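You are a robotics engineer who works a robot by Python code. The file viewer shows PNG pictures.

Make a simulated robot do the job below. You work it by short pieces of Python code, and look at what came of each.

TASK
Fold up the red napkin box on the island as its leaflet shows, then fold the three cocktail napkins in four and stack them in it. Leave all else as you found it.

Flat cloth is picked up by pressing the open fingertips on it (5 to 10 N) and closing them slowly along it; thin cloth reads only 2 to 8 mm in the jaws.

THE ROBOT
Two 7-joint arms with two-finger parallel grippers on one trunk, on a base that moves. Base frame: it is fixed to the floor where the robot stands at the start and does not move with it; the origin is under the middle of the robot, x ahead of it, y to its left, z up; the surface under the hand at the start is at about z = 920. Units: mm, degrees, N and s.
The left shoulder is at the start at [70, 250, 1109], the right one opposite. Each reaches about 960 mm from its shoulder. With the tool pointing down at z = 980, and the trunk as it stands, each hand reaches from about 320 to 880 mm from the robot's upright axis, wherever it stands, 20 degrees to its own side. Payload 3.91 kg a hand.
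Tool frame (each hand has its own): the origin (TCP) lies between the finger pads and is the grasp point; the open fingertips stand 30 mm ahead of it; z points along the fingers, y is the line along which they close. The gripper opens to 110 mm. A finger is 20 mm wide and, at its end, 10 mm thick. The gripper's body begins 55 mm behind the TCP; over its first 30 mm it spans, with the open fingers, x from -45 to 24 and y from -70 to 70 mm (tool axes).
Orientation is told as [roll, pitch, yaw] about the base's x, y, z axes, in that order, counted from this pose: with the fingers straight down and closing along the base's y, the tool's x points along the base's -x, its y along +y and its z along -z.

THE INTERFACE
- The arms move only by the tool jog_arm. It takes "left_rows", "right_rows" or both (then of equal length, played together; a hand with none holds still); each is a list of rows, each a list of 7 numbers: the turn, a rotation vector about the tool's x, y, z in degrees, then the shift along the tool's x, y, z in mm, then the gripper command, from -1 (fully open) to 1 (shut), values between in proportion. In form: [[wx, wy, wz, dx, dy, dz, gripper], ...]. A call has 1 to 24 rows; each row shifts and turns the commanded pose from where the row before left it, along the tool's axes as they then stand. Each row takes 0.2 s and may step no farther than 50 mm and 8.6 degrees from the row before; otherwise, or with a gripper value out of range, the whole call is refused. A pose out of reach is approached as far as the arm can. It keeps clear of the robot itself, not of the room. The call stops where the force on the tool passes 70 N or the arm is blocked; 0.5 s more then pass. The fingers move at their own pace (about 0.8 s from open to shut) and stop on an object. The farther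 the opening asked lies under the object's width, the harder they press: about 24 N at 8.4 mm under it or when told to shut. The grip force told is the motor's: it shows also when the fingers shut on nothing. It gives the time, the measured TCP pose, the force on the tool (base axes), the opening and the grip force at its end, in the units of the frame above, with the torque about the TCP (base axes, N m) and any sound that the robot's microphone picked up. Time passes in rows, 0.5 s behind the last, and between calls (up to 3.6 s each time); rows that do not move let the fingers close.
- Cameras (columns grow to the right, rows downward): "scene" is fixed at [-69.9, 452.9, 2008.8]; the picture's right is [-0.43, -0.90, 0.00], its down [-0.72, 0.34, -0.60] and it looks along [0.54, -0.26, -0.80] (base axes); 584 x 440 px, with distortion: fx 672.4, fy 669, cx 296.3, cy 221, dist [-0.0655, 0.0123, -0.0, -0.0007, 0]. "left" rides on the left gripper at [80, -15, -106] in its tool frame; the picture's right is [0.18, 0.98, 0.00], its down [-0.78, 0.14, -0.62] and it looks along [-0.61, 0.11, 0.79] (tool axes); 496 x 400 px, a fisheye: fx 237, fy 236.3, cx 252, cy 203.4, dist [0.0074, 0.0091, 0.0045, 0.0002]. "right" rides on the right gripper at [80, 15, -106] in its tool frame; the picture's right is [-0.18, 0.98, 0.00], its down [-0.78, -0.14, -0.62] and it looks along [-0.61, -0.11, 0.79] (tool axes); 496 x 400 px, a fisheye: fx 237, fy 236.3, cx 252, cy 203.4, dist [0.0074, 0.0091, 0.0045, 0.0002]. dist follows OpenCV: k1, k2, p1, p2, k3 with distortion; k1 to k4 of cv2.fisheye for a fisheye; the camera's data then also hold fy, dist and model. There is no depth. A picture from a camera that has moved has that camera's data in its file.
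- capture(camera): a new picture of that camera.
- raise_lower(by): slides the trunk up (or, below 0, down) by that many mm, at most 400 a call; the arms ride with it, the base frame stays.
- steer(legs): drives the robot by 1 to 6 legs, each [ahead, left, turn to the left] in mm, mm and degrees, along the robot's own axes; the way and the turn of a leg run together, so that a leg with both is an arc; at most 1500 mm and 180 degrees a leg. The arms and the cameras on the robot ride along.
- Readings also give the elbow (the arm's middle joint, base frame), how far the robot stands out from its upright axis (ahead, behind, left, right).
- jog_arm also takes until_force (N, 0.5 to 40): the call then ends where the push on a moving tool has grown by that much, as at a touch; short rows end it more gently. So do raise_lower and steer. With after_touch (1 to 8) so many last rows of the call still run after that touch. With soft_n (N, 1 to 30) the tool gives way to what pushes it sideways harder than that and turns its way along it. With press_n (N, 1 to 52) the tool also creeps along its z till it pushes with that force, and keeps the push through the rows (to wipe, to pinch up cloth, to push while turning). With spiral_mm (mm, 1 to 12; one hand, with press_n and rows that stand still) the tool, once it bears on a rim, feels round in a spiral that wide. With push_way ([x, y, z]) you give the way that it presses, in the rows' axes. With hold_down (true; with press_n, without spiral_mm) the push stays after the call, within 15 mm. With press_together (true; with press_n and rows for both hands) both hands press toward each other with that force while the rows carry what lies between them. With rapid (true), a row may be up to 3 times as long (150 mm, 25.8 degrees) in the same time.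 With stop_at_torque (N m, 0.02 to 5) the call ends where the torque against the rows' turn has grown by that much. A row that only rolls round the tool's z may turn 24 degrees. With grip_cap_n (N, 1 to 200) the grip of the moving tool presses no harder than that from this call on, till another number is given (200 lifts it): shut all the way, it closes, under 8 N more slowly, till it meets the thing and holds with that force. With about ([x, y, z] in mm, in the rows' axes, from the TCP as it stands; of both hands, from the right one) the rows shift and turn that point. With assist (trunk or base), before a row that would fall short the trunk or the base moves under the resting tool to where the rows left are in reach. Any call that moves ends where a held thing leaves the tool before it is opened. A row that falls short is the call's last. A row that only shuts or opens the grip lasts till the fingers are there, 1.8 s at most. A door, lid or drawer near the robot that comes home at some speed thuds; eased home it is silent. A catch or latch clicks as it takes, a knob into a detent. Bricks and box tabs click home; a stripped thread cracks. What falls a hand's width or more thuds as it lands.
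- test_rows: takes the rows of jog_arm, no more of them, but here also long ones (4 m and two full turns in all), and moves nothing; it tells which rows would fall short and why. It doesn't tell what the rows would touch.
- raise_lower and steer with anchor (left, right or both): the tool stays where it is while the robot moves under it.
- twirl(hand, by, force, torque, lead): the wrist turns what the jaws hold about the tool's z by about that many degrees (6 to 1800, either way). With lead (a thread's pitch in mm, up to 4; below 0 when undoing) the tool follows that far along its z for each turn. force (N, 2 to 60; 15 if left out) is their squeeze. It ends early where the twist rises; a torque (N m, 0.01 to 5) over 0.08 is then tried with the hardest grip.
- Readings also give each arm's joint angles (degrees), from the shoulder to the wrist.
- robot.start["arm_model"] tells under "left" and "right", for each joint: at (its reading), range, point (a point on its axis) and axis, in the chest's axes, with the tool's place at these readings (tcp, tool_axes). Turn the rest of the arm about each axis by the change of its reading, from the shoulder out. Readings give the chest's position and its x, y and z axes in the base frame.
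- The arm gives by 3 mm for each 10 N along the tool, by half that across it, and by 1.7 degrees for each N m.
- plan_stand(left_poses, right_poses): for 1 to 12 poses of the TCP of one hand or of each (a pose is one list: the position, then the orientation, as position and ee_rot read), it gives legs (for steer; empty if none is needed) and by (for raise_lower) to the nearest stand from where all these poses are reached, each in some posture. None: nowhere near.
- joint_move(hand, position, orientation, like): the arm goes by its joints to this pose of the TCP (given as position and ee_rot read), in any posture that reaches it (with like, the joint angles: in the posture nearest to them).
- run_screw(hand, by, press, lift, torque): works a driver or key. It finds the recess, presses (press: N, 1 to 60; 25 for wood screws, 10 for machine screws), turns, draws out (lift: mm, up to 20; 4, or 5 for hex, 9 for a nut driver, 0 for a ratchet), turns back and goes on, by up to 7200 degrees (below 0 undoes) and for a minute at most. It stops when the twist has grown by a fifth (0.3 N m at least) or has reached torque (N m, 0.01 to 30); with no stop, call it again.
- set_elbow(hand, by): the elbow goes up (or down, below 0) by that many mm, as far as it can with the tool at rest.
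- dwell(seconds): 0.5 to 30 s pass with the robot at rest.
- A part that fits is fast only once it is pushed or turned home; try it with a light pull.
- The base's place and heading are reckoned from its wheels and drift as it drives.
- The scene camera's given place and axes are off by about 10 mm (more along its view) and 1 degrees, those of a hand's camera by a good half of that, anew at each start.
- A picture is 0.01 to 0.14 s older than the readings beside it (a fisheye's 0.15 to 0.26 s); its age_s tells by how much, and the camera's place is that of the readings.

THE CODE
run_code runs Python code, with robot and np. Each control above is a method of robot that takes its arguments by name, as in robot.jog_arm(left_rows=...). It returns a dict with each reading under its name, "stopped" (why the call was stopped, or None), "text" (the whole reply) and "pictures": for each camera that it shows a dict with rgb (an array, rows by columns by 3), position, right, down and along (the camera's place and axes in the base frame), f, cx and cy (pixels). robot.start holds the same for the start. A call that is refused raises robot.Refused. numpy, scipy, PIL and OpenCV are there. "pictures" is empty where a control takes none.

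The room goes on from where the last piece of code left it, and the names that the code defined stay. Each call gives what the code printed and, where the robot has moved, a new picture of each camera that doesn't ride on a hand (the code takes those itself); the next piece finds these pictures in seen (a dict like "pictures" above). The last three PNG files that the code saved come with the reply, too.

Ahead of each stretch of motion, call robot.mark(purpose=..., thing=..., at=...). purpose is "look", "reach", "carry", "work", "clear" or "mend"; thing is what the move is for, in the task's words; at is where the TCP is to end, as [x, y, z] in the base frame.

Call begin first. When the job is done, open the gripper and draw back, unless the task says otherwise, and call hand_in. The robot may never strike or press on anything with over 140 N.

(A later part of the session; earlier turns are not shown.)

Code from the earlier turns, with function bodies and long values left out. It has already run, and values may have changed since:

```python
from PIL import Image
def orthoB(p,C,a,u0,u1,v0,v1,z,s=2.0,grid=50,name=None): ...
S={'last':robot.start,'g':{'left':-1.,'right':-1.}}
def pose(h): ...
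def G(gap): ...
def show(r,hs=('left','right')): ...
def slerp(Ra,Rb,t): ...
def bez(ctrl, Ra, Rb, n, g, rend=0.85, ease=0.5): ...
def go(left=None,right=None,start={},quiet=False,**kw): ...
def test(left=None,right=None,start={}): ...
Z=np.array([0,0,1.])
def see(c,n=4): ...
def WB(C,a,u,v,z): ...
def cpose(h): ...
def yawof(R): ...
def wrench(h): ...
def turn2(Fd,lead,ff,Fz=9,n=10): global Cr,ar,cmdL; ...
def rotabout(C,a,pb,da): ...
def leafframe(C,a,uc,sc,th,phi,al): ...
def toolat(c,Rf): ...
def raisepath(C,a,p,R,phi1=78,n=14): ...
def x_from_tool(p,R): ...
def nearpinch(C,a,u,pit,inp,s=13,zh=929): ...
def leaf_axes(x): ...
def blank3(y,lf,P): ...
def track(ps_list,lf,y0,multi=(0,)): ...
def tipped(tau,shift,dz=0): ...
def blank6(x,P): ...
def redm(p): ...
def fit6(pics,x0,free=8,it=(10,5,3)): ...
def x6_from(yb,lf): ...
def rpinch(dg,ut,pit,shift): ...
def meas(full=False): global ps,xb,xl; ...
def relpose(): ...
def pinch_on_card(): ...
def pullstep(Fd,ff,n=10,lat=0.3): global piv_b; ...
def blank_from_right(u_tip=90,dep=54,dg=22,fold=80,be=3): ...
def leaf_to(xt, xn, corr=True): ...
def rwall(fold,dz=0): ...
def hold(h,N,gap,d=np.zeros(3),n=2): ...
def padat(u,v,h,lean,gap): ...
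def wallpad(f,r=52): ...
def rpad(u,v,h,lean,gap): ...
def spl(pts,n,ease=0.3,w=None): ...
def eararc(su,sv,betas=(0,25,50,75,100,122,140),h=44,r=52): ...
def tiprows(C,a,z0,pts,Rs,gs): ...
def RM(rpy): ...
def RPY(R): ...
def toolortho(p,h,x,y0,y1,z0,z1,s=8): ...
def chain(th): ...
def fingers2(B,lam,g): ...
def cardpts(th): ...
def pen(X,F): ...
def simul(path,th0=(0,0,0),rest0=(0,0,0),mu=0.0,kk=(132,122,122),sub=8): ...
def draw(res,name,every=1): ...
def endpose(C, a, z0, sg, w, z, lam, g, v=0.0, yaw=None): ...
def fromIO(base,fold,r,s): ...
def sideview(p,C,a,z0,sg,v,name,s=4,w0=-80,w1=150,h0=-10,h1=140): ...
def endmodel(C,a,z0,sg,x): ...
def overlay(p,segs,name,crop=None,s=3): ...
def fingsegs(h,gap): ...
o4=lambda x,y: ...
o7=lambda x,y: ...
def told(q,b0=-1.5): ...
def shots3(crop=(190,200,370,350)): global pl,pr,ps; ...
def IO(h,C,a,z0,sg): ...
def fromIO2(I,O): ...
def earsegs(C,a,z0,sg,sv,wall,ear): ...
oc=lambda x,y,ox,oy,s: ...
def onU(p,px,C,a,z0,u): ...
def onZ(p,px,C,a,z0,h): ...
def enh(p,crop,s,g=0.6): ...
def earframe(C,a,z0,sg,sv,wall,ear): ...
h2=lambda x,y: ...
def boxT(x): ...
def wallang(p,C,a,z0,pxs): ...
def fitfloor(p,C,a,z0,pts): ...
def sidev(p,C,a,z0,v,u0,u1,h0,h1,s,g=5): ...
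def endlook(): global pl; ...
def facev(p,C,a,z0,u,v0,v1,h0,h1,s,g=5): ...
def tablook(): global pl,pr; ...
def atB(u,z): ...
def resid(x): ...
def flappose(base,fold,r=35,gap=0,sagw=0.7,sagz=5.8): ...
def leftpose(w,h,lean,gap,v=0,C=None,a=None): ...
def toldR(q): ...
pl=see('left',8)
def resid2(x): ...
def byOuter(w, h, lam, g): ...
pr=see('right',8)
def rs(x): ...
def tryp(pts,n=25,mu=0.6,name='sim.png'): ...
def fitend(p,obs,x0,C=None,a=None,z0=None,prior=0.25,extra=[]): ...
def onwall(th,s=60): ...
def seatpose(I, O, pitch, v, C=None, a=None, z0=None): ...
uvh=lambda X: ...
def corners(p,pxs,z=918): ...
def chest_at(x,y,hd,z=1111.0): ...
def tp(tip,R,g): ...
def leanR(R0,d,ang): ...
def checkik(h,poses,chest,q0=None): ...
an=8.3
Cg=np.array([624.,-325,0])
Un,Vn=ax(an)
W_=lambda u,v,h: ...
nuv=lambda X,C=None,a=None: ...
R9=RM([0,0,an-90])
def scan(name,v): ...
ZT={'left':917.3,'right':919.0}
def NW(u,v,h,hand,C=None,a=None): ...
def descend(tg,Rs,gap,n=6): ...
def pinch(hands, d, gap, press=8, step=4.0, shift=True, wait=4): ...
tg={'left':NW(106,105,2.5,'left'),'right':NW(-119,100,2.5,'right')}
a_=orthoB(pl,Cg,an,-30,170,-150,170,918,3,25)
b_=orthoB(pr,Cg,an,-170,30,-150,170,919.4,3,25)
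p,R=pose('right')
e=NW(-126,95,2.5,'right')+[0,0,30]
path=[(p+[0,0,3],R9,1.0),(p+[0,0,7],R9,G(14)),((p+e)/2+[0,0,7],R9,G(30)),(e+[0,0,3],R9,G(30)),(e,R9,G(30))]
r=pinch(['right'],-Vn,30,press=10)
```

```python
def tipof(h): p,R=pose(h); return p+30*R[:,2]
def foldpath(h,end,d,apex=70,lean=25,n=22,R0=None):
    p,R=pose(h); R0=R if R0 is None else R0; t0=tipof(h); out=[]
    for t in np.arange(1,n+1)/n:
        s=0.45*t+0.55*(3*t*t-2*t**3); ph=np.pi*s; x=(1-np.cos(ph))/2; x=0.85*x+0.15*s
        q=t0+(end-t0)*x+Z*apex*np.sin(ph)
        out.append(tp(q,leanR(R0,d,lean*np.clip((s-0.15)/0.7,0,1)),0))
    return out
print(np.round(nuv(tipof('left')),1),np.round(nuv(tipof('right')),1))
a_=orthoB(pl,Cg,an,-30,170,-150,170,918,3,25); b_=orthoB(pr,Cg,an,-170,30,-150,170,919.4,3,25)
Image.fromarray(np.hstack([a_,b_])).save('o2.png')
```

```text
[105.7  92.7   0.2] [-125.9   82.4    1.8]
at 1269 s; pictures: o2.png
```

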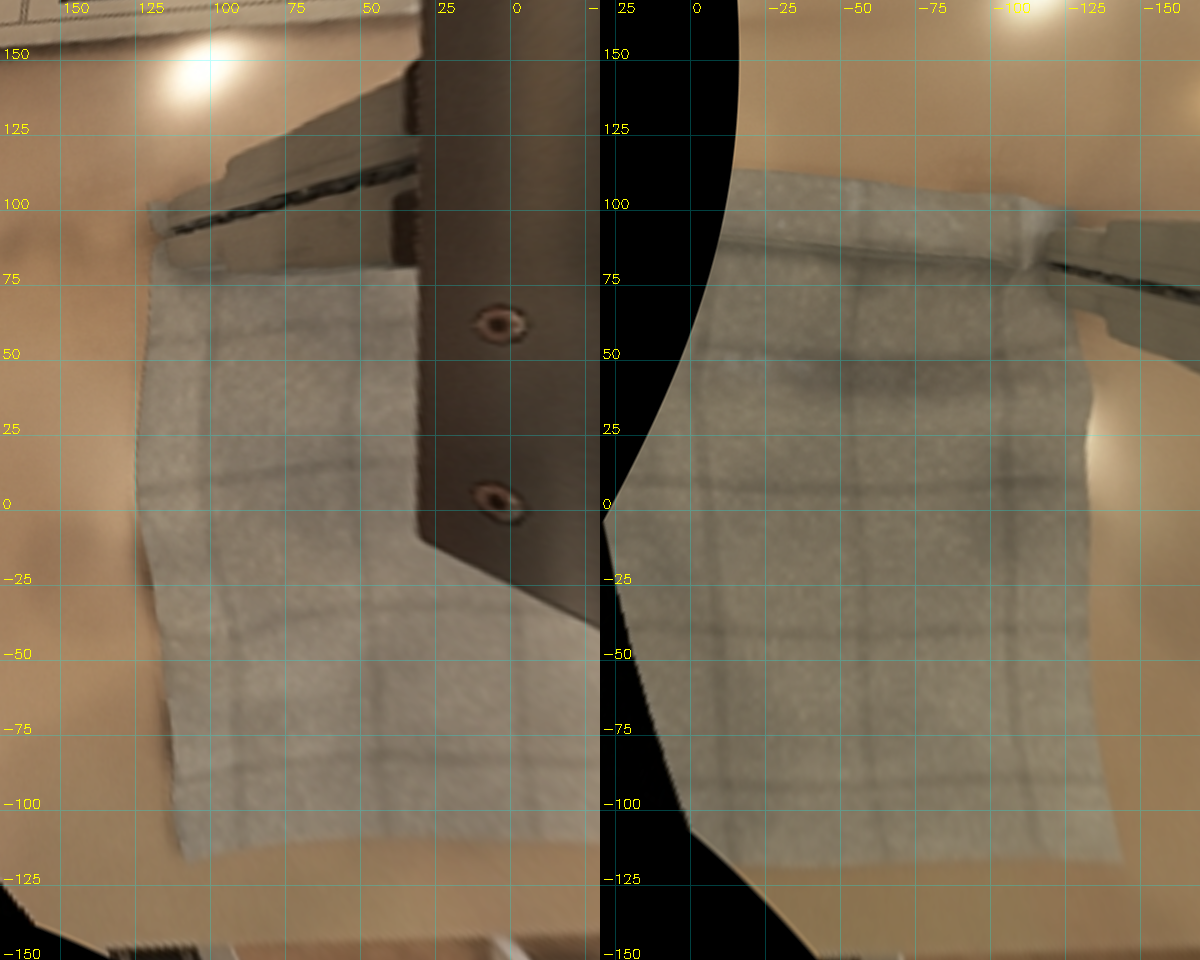

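```python
pathL=foldpath('left',NW(95,-76,10,'left'),-Vn,R0=R9); pathR=foldpath('right',NW(-136,-78,10,'right'),-Vn,R0=R9)
st={'left':cpose('left'),'right':cpose('right')}
test(left=pathL,right=pathR,start=st)
robot.mark(purpose='work',thing='gray cocktail napkin, first fold',at=[float(v) for v in pathL[-1][0]])
r=go(left=pathL,right=pathR,start=st)
print(np.round(nuv(tipof('left')),1),np.round(nuv(tipof('right')),1))
shots3((390,90,584,250))
```

```text
every row is in reach
t 1273.8 stopped: None
  left p [522.9, -244.0, 954.5] rpy [24.6, 0.0, -82.0] F [-0.7, 0.1, -0.6] M [-0.06, -0.09, 0.02] gap 1.8 gf 11.6 
     q [96.5, 43.0, -93.6, 135.9, 69.2, -88.8, 4.2] elb [389.9, 111.0, 1146.0]
  right p [555.0, -473.2, 957.7] rpy [24.1, -0.3, -81.7] F [0.7, 0.6, 0.3] M [-0.03, 0.11, -0.03] gap 1.4 gf 24.0 
     q [117.8, 30.4, -114.5, 132.2, -103.5, 71.1, 12.4] elb [523.9, -824.9, 1270.9]
   left joints allow a turn about the tool's z of: [180.0, -180.0] | right joints allow a turn about the tool's z of: [170.0, -190.0] | stops so far: 4, the hardest at 116 N
[ 94.7 -75.9   9.2] [-136.8  -77.4   12.3]
at 1274 s; pictures: scene, l.png, r.png, s.png
```

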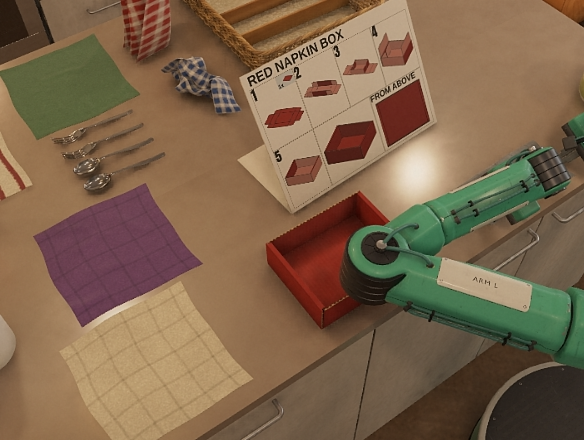

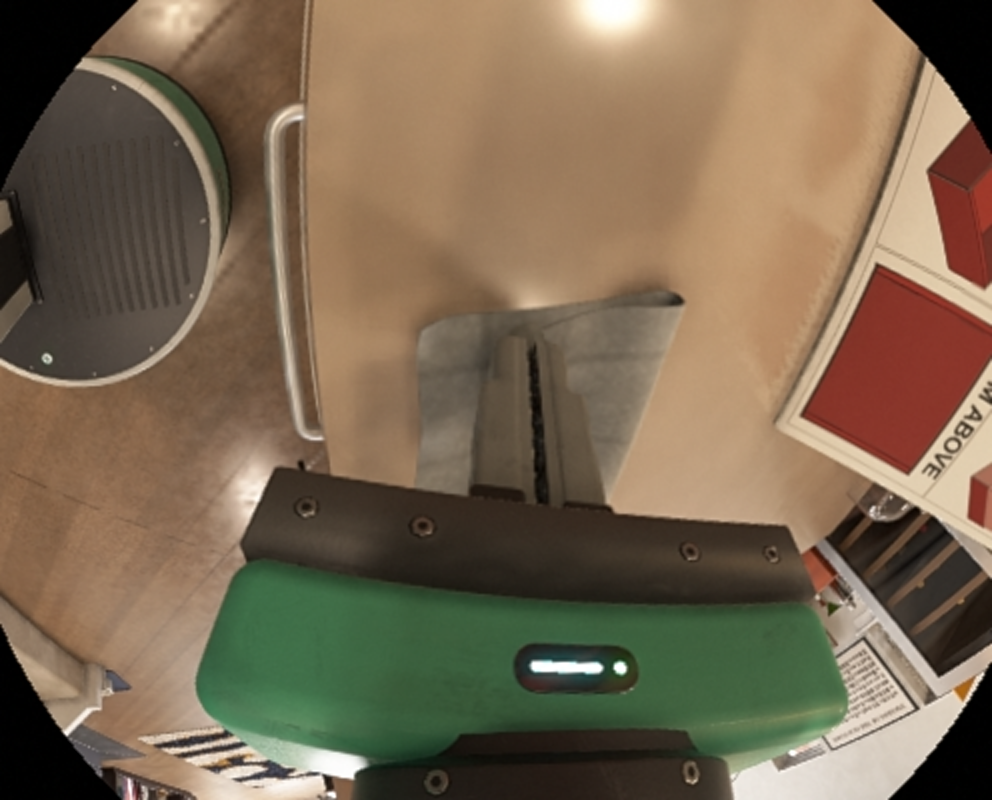

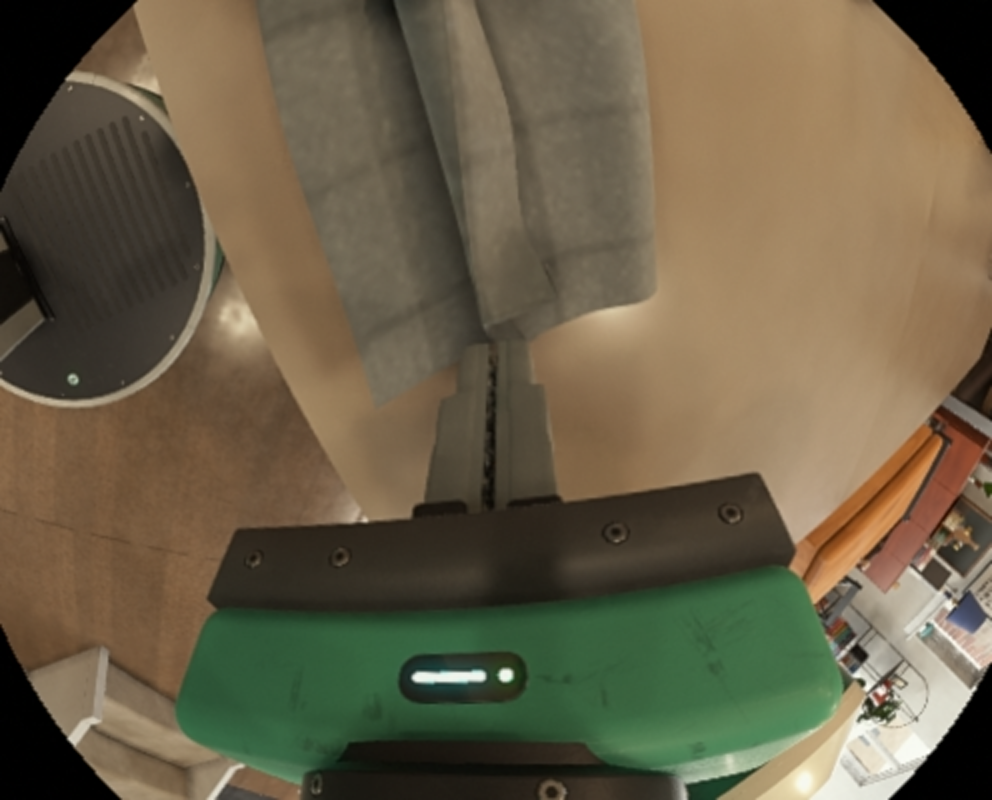

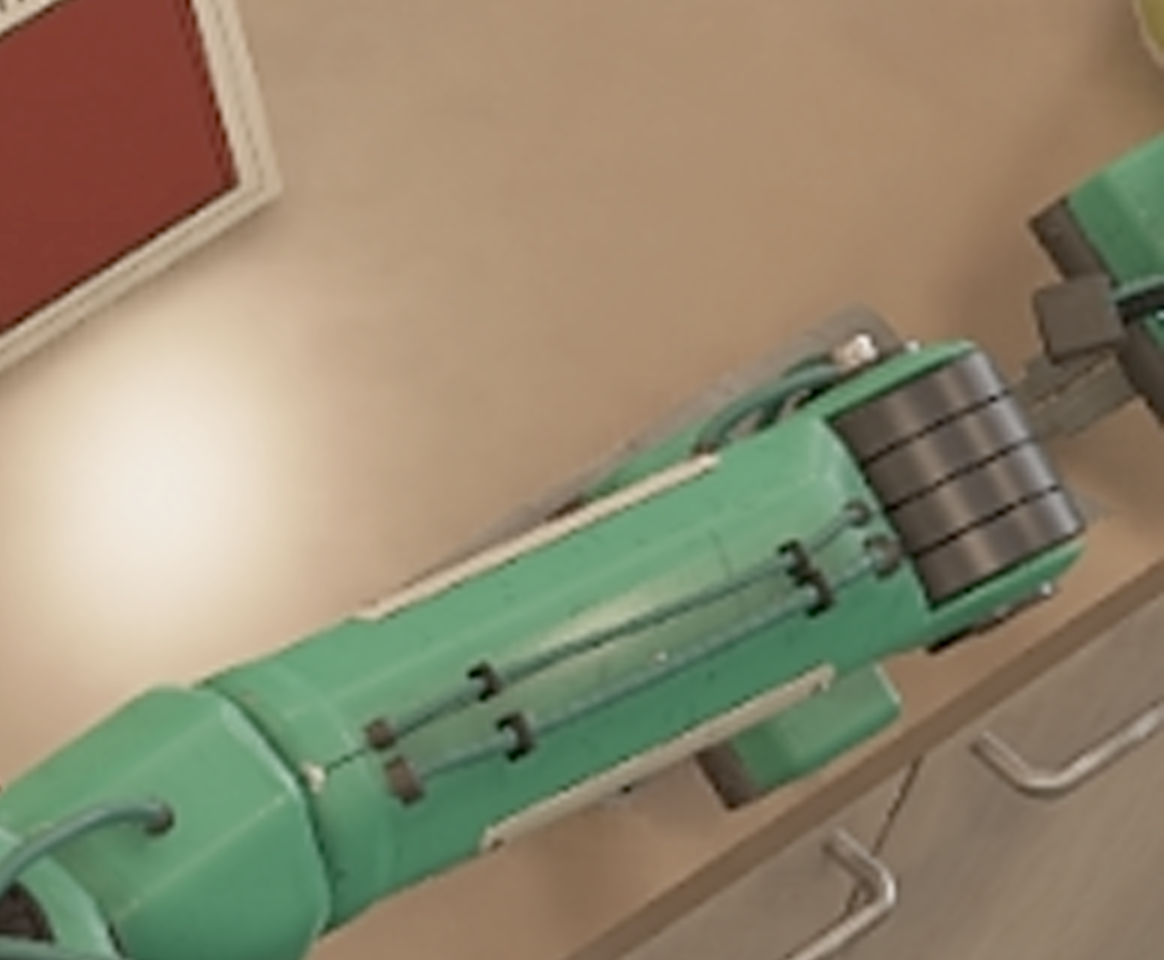

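```python
def release(h,d,gaps=(8,18,30,44,56,56,56),dh=(1,3.5,6.5,10,15,26,42),fw=(0,0,0,0,2,5,8)):
    p,R=pose(h); return [(p+Z*z+np.array(d)*f,R,G(g)) for g,z,f in zip(gaps,dh,fw)]
robot.mark(purpose='clear',thing='gray cocktail napkin',at=[float(v) for v in pose('left')[0]+[0,0,42]])
r=go(left=release('left',-Vn),right=release('right',-Vn))
shots3((390,90,584,250))
a_=orthoB(pl,Cg,an,-170,170,-160,60,920,3,25); b_=orthoB(pr,Cg,an,-170,170,-160,60,921.4,3,25)
Image.fromarray(np.vstack([a_,b_])).save('s.png')
```

```text
t 1276.0 stopped: None
  left p [514.6, -245.2, 996.7] rpy [24.5, 0.2, -82.0] F [-0.8, 0.0, -1.2] M [-0.01, -0.13, 0.04] gap 55.7 gf 0.0 
     q [100.5, 42.9, -89.6, 136.3, 76.1, -91.5, 3.7] elb [387.0, 109.9, 1170.1]
  right p [546.8, -474.3, 999.9] rpy [24.4, -0.3, -81.7] F [0.6, 0.1, 0.5] M [0.0, 0.1, -0.04] gap 56.0 gf 0.1 
     q [122.3, 31.6, -111.2, 132.8, -96.8, 72.9, 10.0] elb [507.0, -833.0, 1295.2]
   left joints allow a turn about the tool's z of: [180.0, -170.0] | right joints allow a turn about the tool's z of: [160.0, -180.0] | stops so far: 4, the hardest at 116 N
at 1276 s; pictures: scene, l.png, r.png, s.png
```

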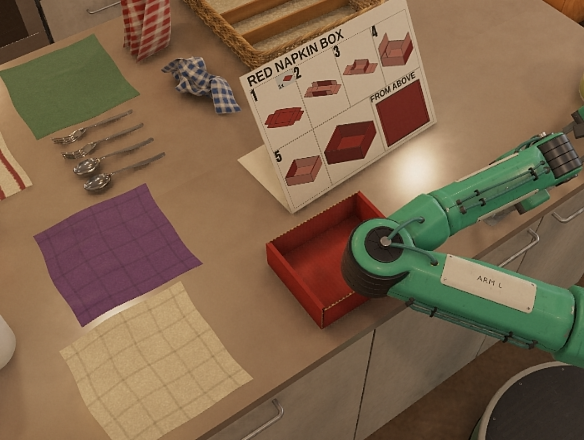

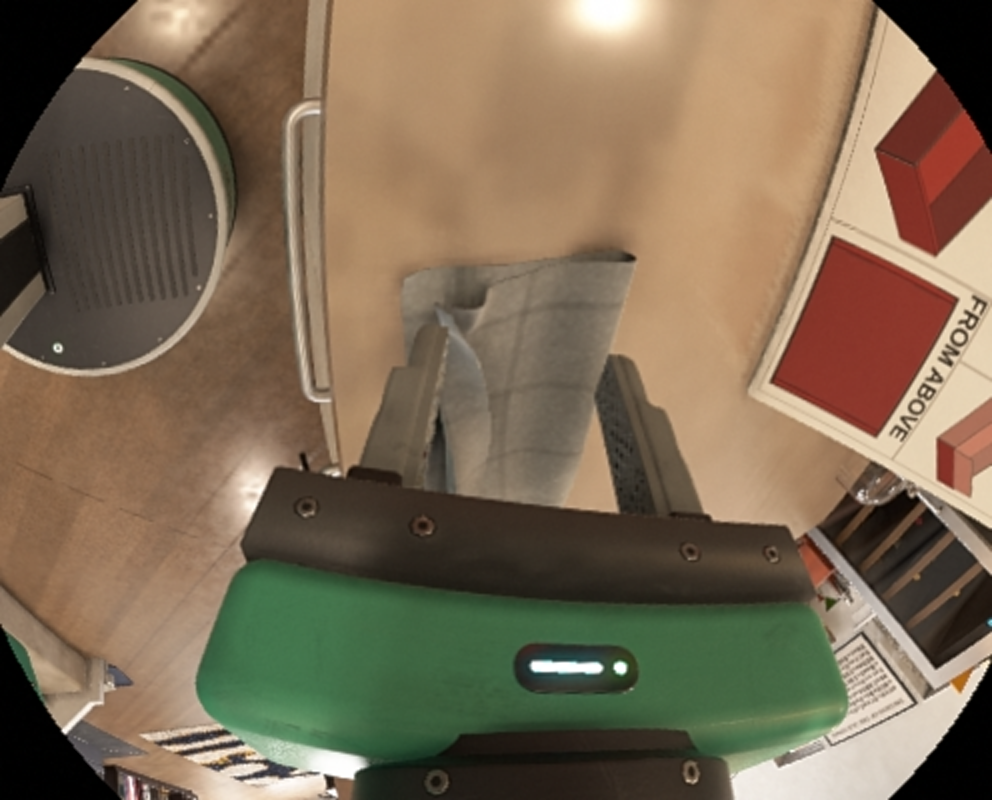

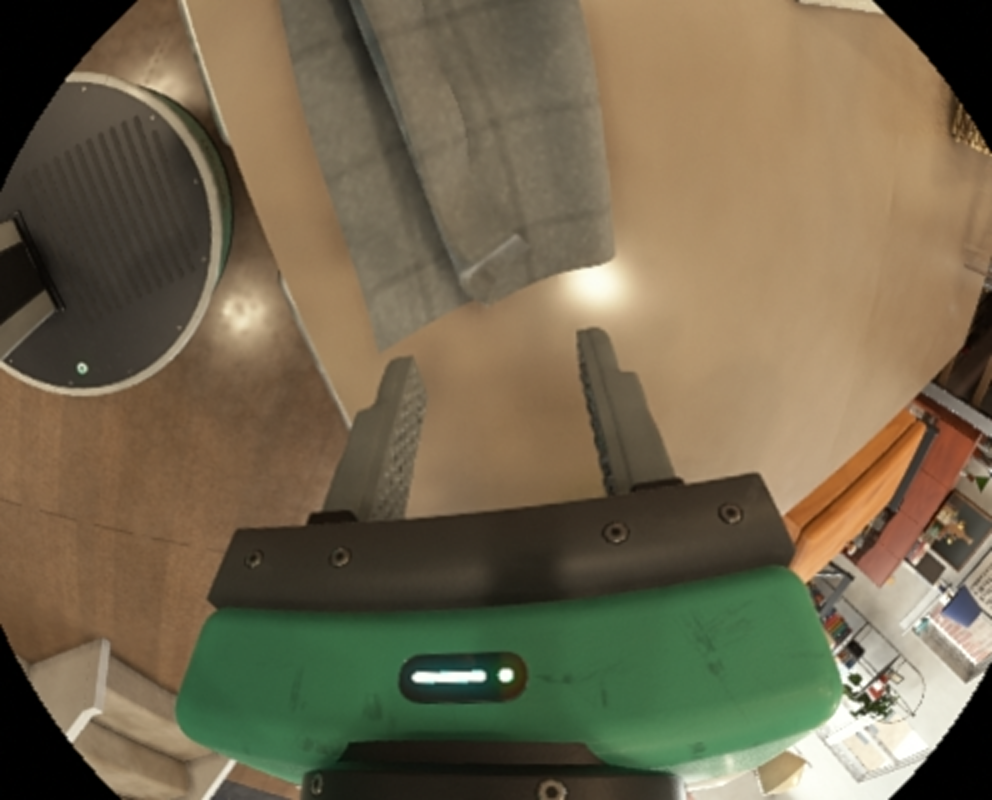

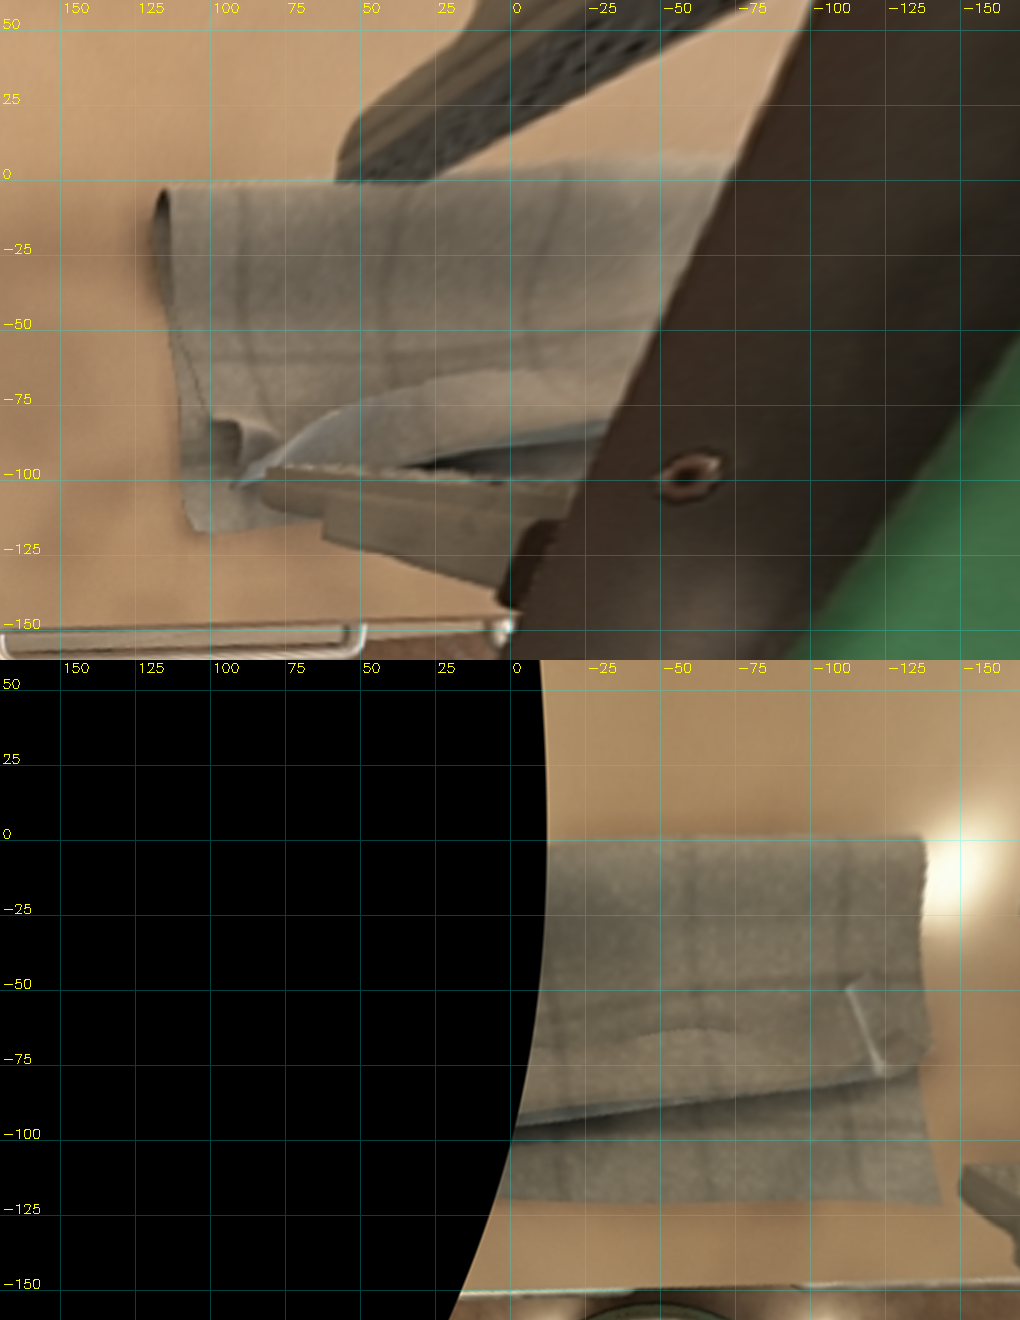

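```python
pl=see('left',8); pr=see('right',8)
Image.fromarray(enh(pl,(180,115,320,260),8,0.7)).save('o.png')
Image.fromarray(enh(pr,(130,0,320,185),6,0.7)).save('o2.png')
for y in (-28,28): print(np.round(nuv(pose('left')[0]+pose('left')[1]@np.array([0,y,30])),1))
```

```text
[  95.  -109.8   39.8]
[ 94.6 -58.8  63. ]
at 1276 s; pictures: o.png, o2.png
```

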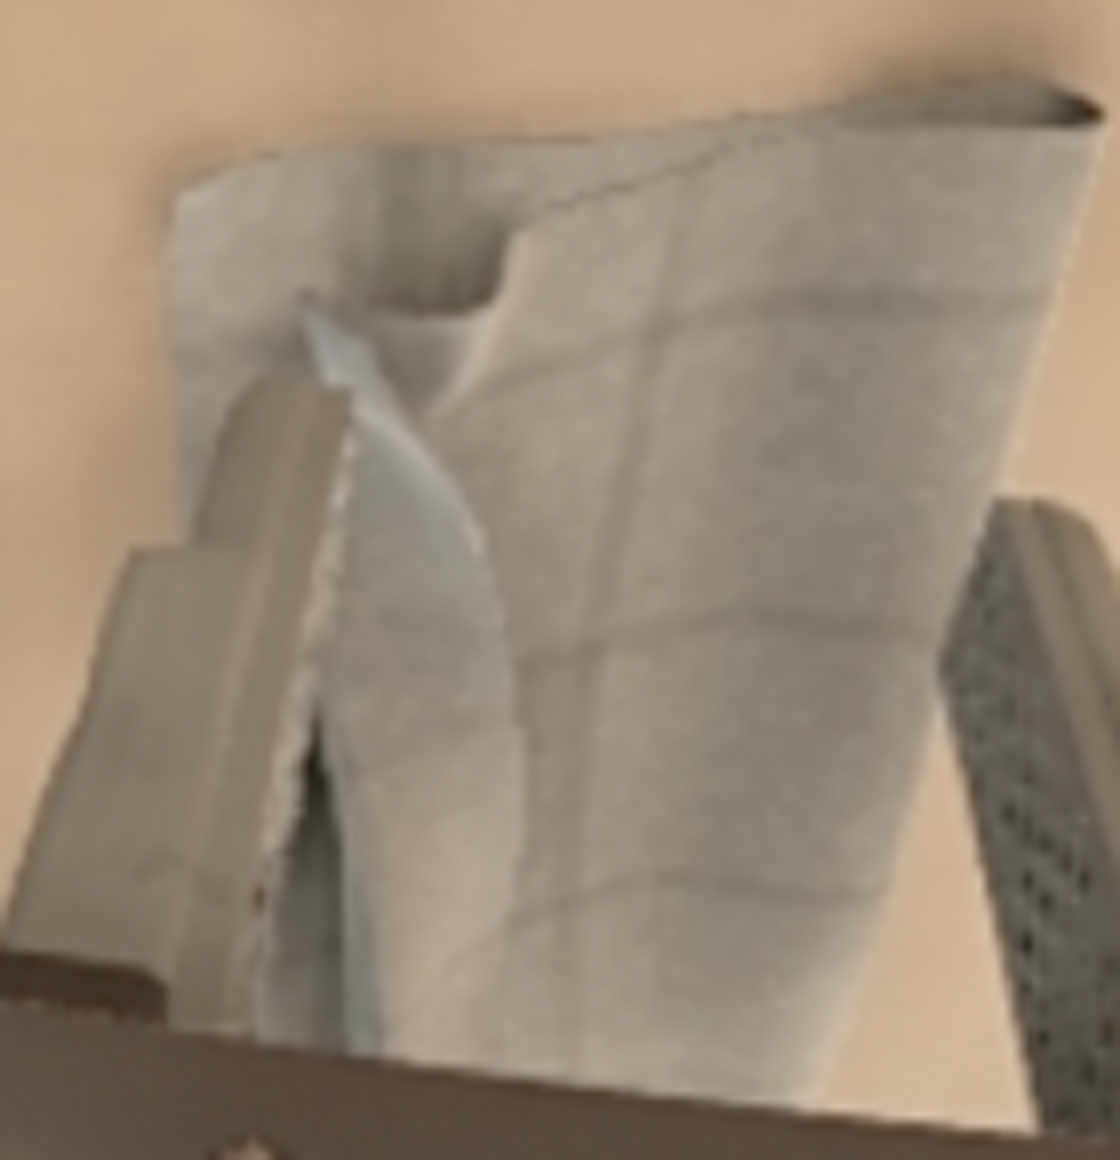

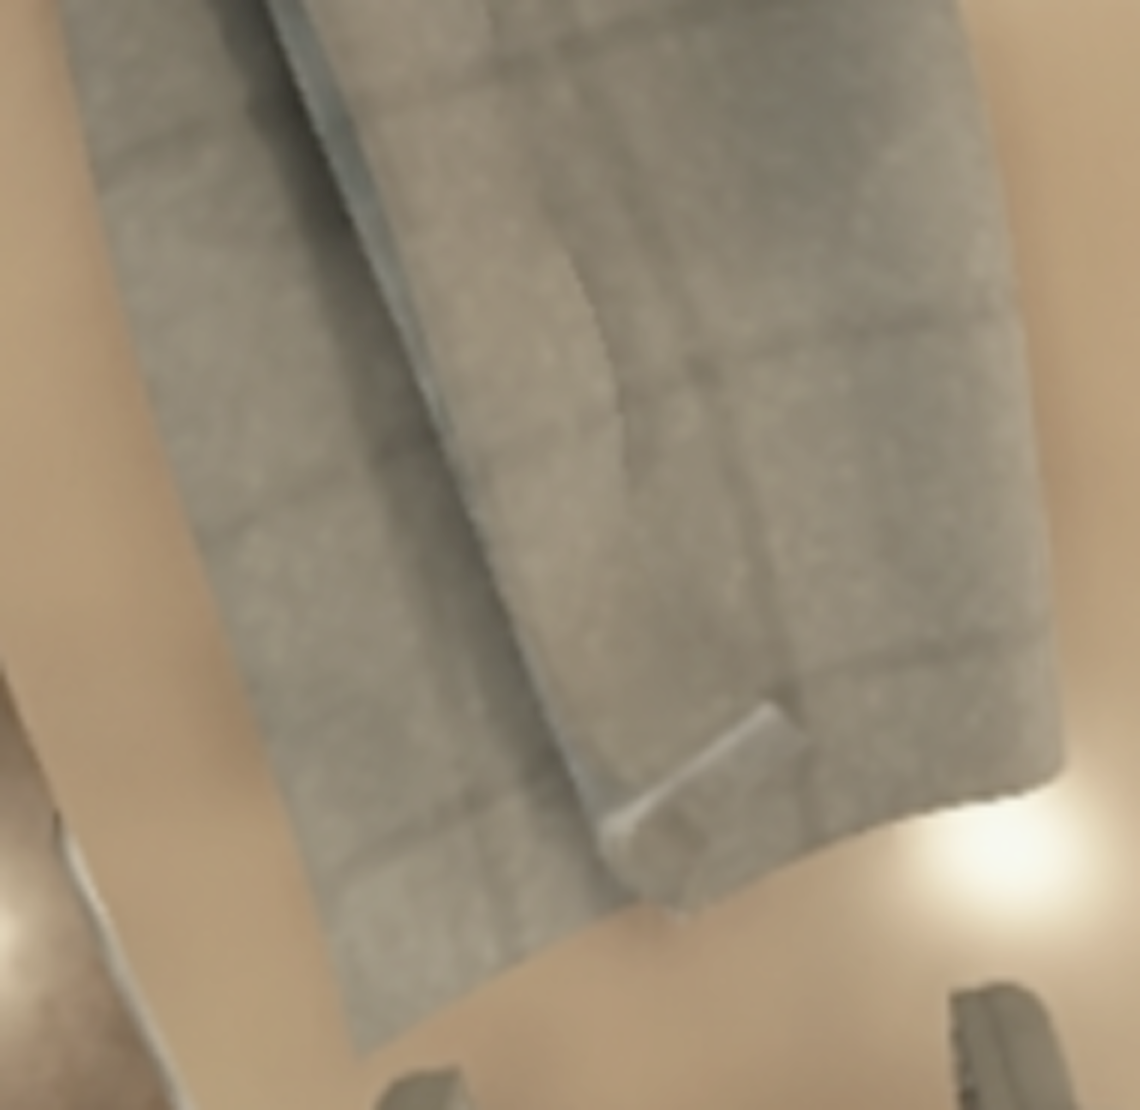

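```python
p,R=pose('right'); t0=tipof('right'); Rb=leanR(R9,-Vn,10)
pts=spl([nuv(t0)-[0,0,1],(-122,-45,36),(-112,-22,14),(-111,-30,5.8),(-113,-50,5.5),(-118,-85,5.5)],15,0.3,w=[0.5,0.5,1,1.6,1.6,1.6])
pts[:,2]=np.maximum(pts[:,2],5.5)
path=[tp(NW(*q,'right'),slerp(R,Rb,min(1,(i+1)/4)),max(0,56-16*(i+1))) for i,q in enumerate(pts)]
print(np.round(pts))
robot.mark(purpose='mend',thing='gray cocktail napkin, turned-back hem',at=[float(v) for v in path[-1][0]])
r=go(right=path); print(np.round(nuv(tipof('right')),1))
shots3((390,90,584,250))
a_=orthoB(pl,Cg,an,-170,170,-160,60,920,3,25); b_=orthoB(pr,Cg,an,-170,170,-160,60,921.4,3,25)
Image.fromarray(np.vstack([a_,b_])).save('s.png')
```

```text
[[-132.  -72.   49.]
 [-126.  -56.   42.]
 [-120.  -41.   33.]
 [-116.  -29.   24.]
 [-112.  -22.   14.]
 [-111.  -27.    7.]
 [-111.  -34.    6.]
 [-112.  -41.    6.]
 [-113.  -48.    6.]
 [-114.  -56.    6.]
 [-115.  -62.    6.]
 [-116.  -69.    6.]
 [-116.  -75.    6.]
 [-117.  -80.    6.]
 [-118.  -85.    6.]]
t 1279.3 stopped: None
  left p [514.3, -245.4, 996.8] rpy [24.5, 0.2, -82.0] F [-0.7, -0.1, -0.9] M [0.01, -0.09, 0.04] gap 55.7 gf 0.1 
     q [100.5, 42.9, -89.5, 136.3, 76.2, -91.6, 3.7] elb [387.0, 110.1, 1169.1]
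  right p [551.5, -454.9, 953.6] rpy [9.8, -0.1, -81.8] F [0.7, -0.2, 0.4] M [0.04, 0.09, -0.02] gap 0.0 gf 17.3 
     q [115.5, 28.4, -112.0, 124.0, -86.4, 70.5, 1.4] elb [532.8, -811.1, 1262.2]
   right joints allow a turn about the tool's z of: [170.0, -170.0] | stops so far: 4, the hardest at 116 N
[-118.1  -85.4    6. ]
at 1280 s; pictures: scene, l.png, r.png, s.png
```

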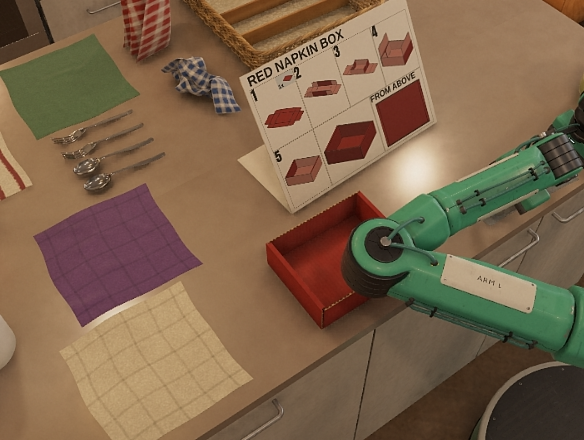

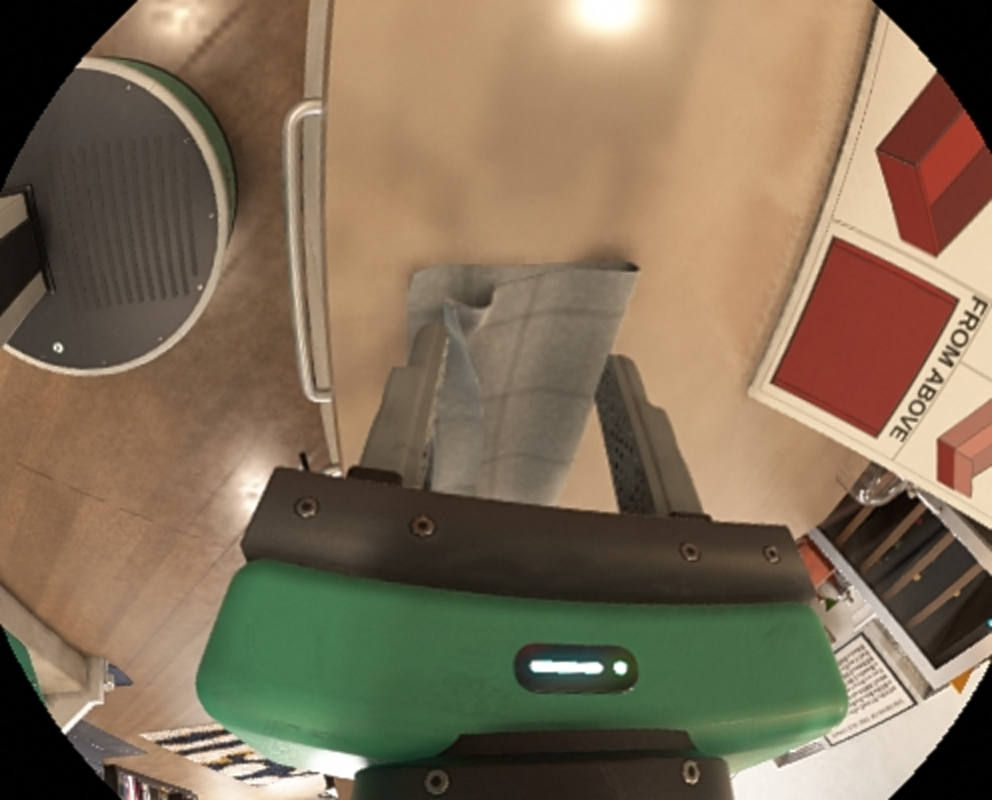

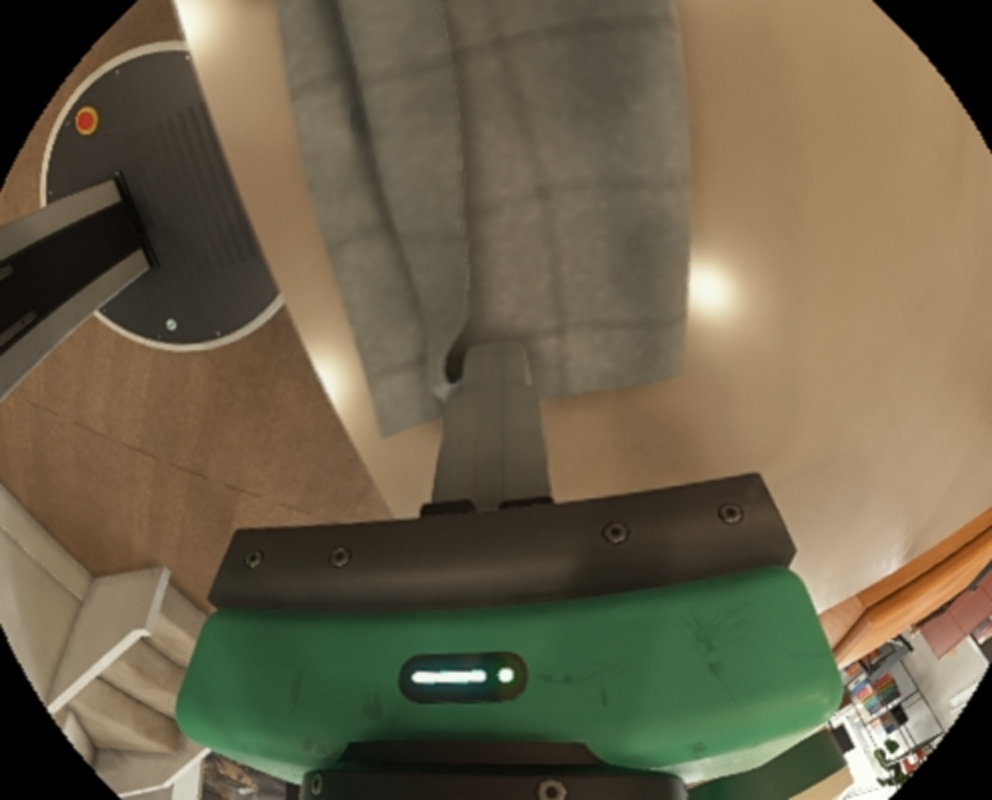

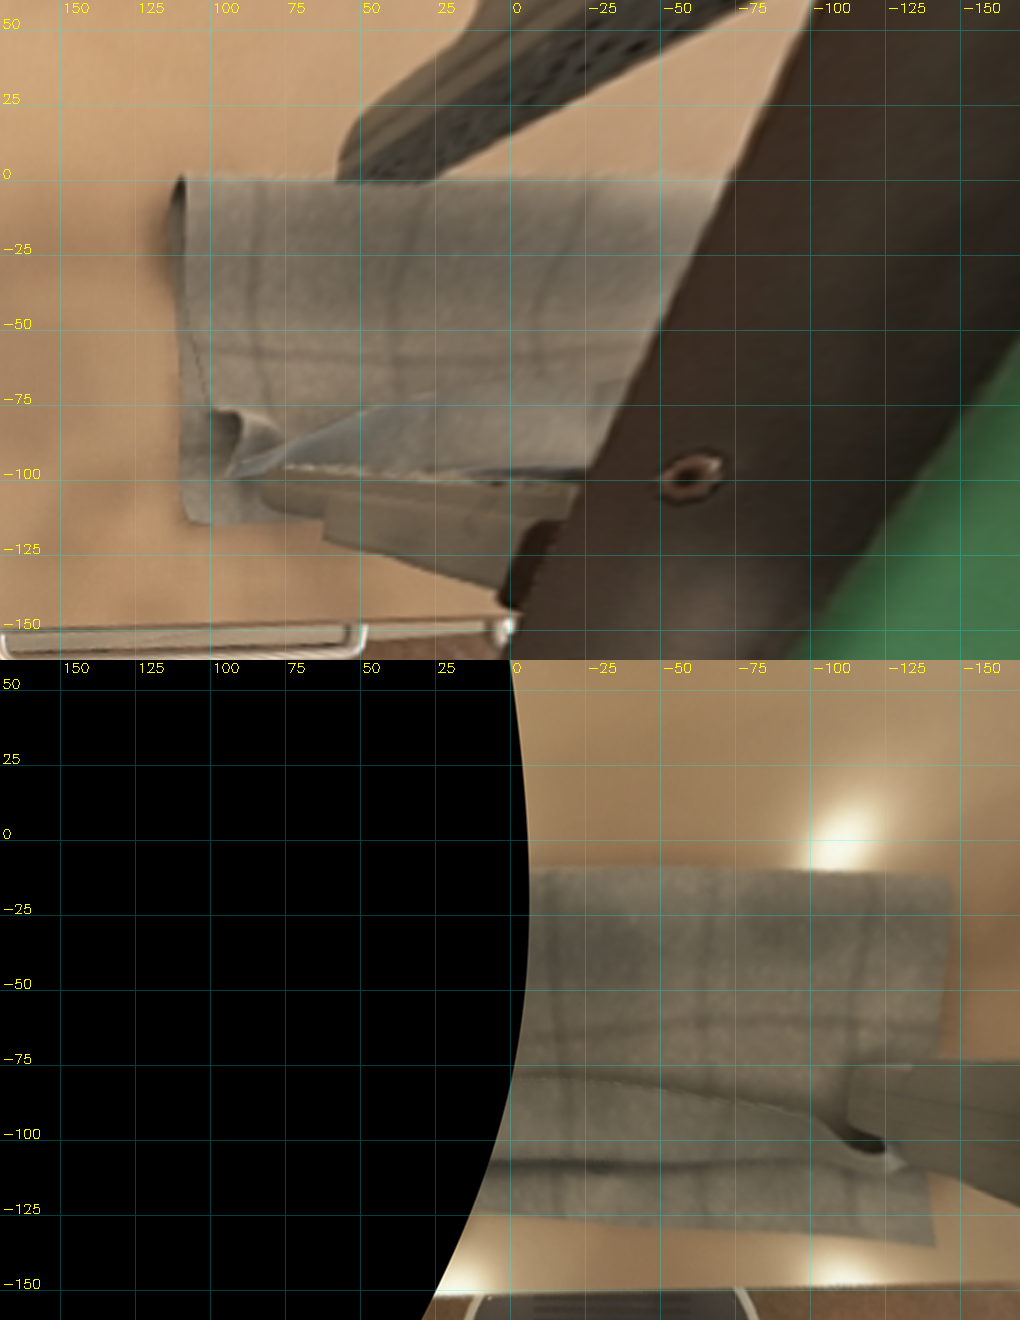

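```python
R=pose('right')[1]
pts=[(-119,-89,5.8),(-120,-95,6),(-121,-102,6.5),(-122,-109,7.5),(-123,-116,9),(-123,-122,13),(-123,-125,22),(-122,-122,36)]
path=[tp(NW(*q,'right'),Rb,0) for q in pts]
r=go(right=path,quiet=True); print(np.round(nuv(tipof('right')),1))
def napview(u0=-170,u1=170,v0=-160,v1=60,s=3,h=2):
    a_=orthoB(pl,Cg,an,u0,u1,v0,v1,ZT['left']+h,s,25); b_=orthoB(pr,Cg,an,u0,u1,v0,v1,ZT['right']+h,s,25)
    Image.fromarray(np.vstack([a_,b_]) if (u1-u0)>(v1-v0) else np.hstack([a_,b_])).save('s.png')
shots3((390,90,584,250)); napview()
```

```text
[-121.6 -122.3   37.6]
at 1282 s; pictures: scene, l.png, r.png, s.png
```

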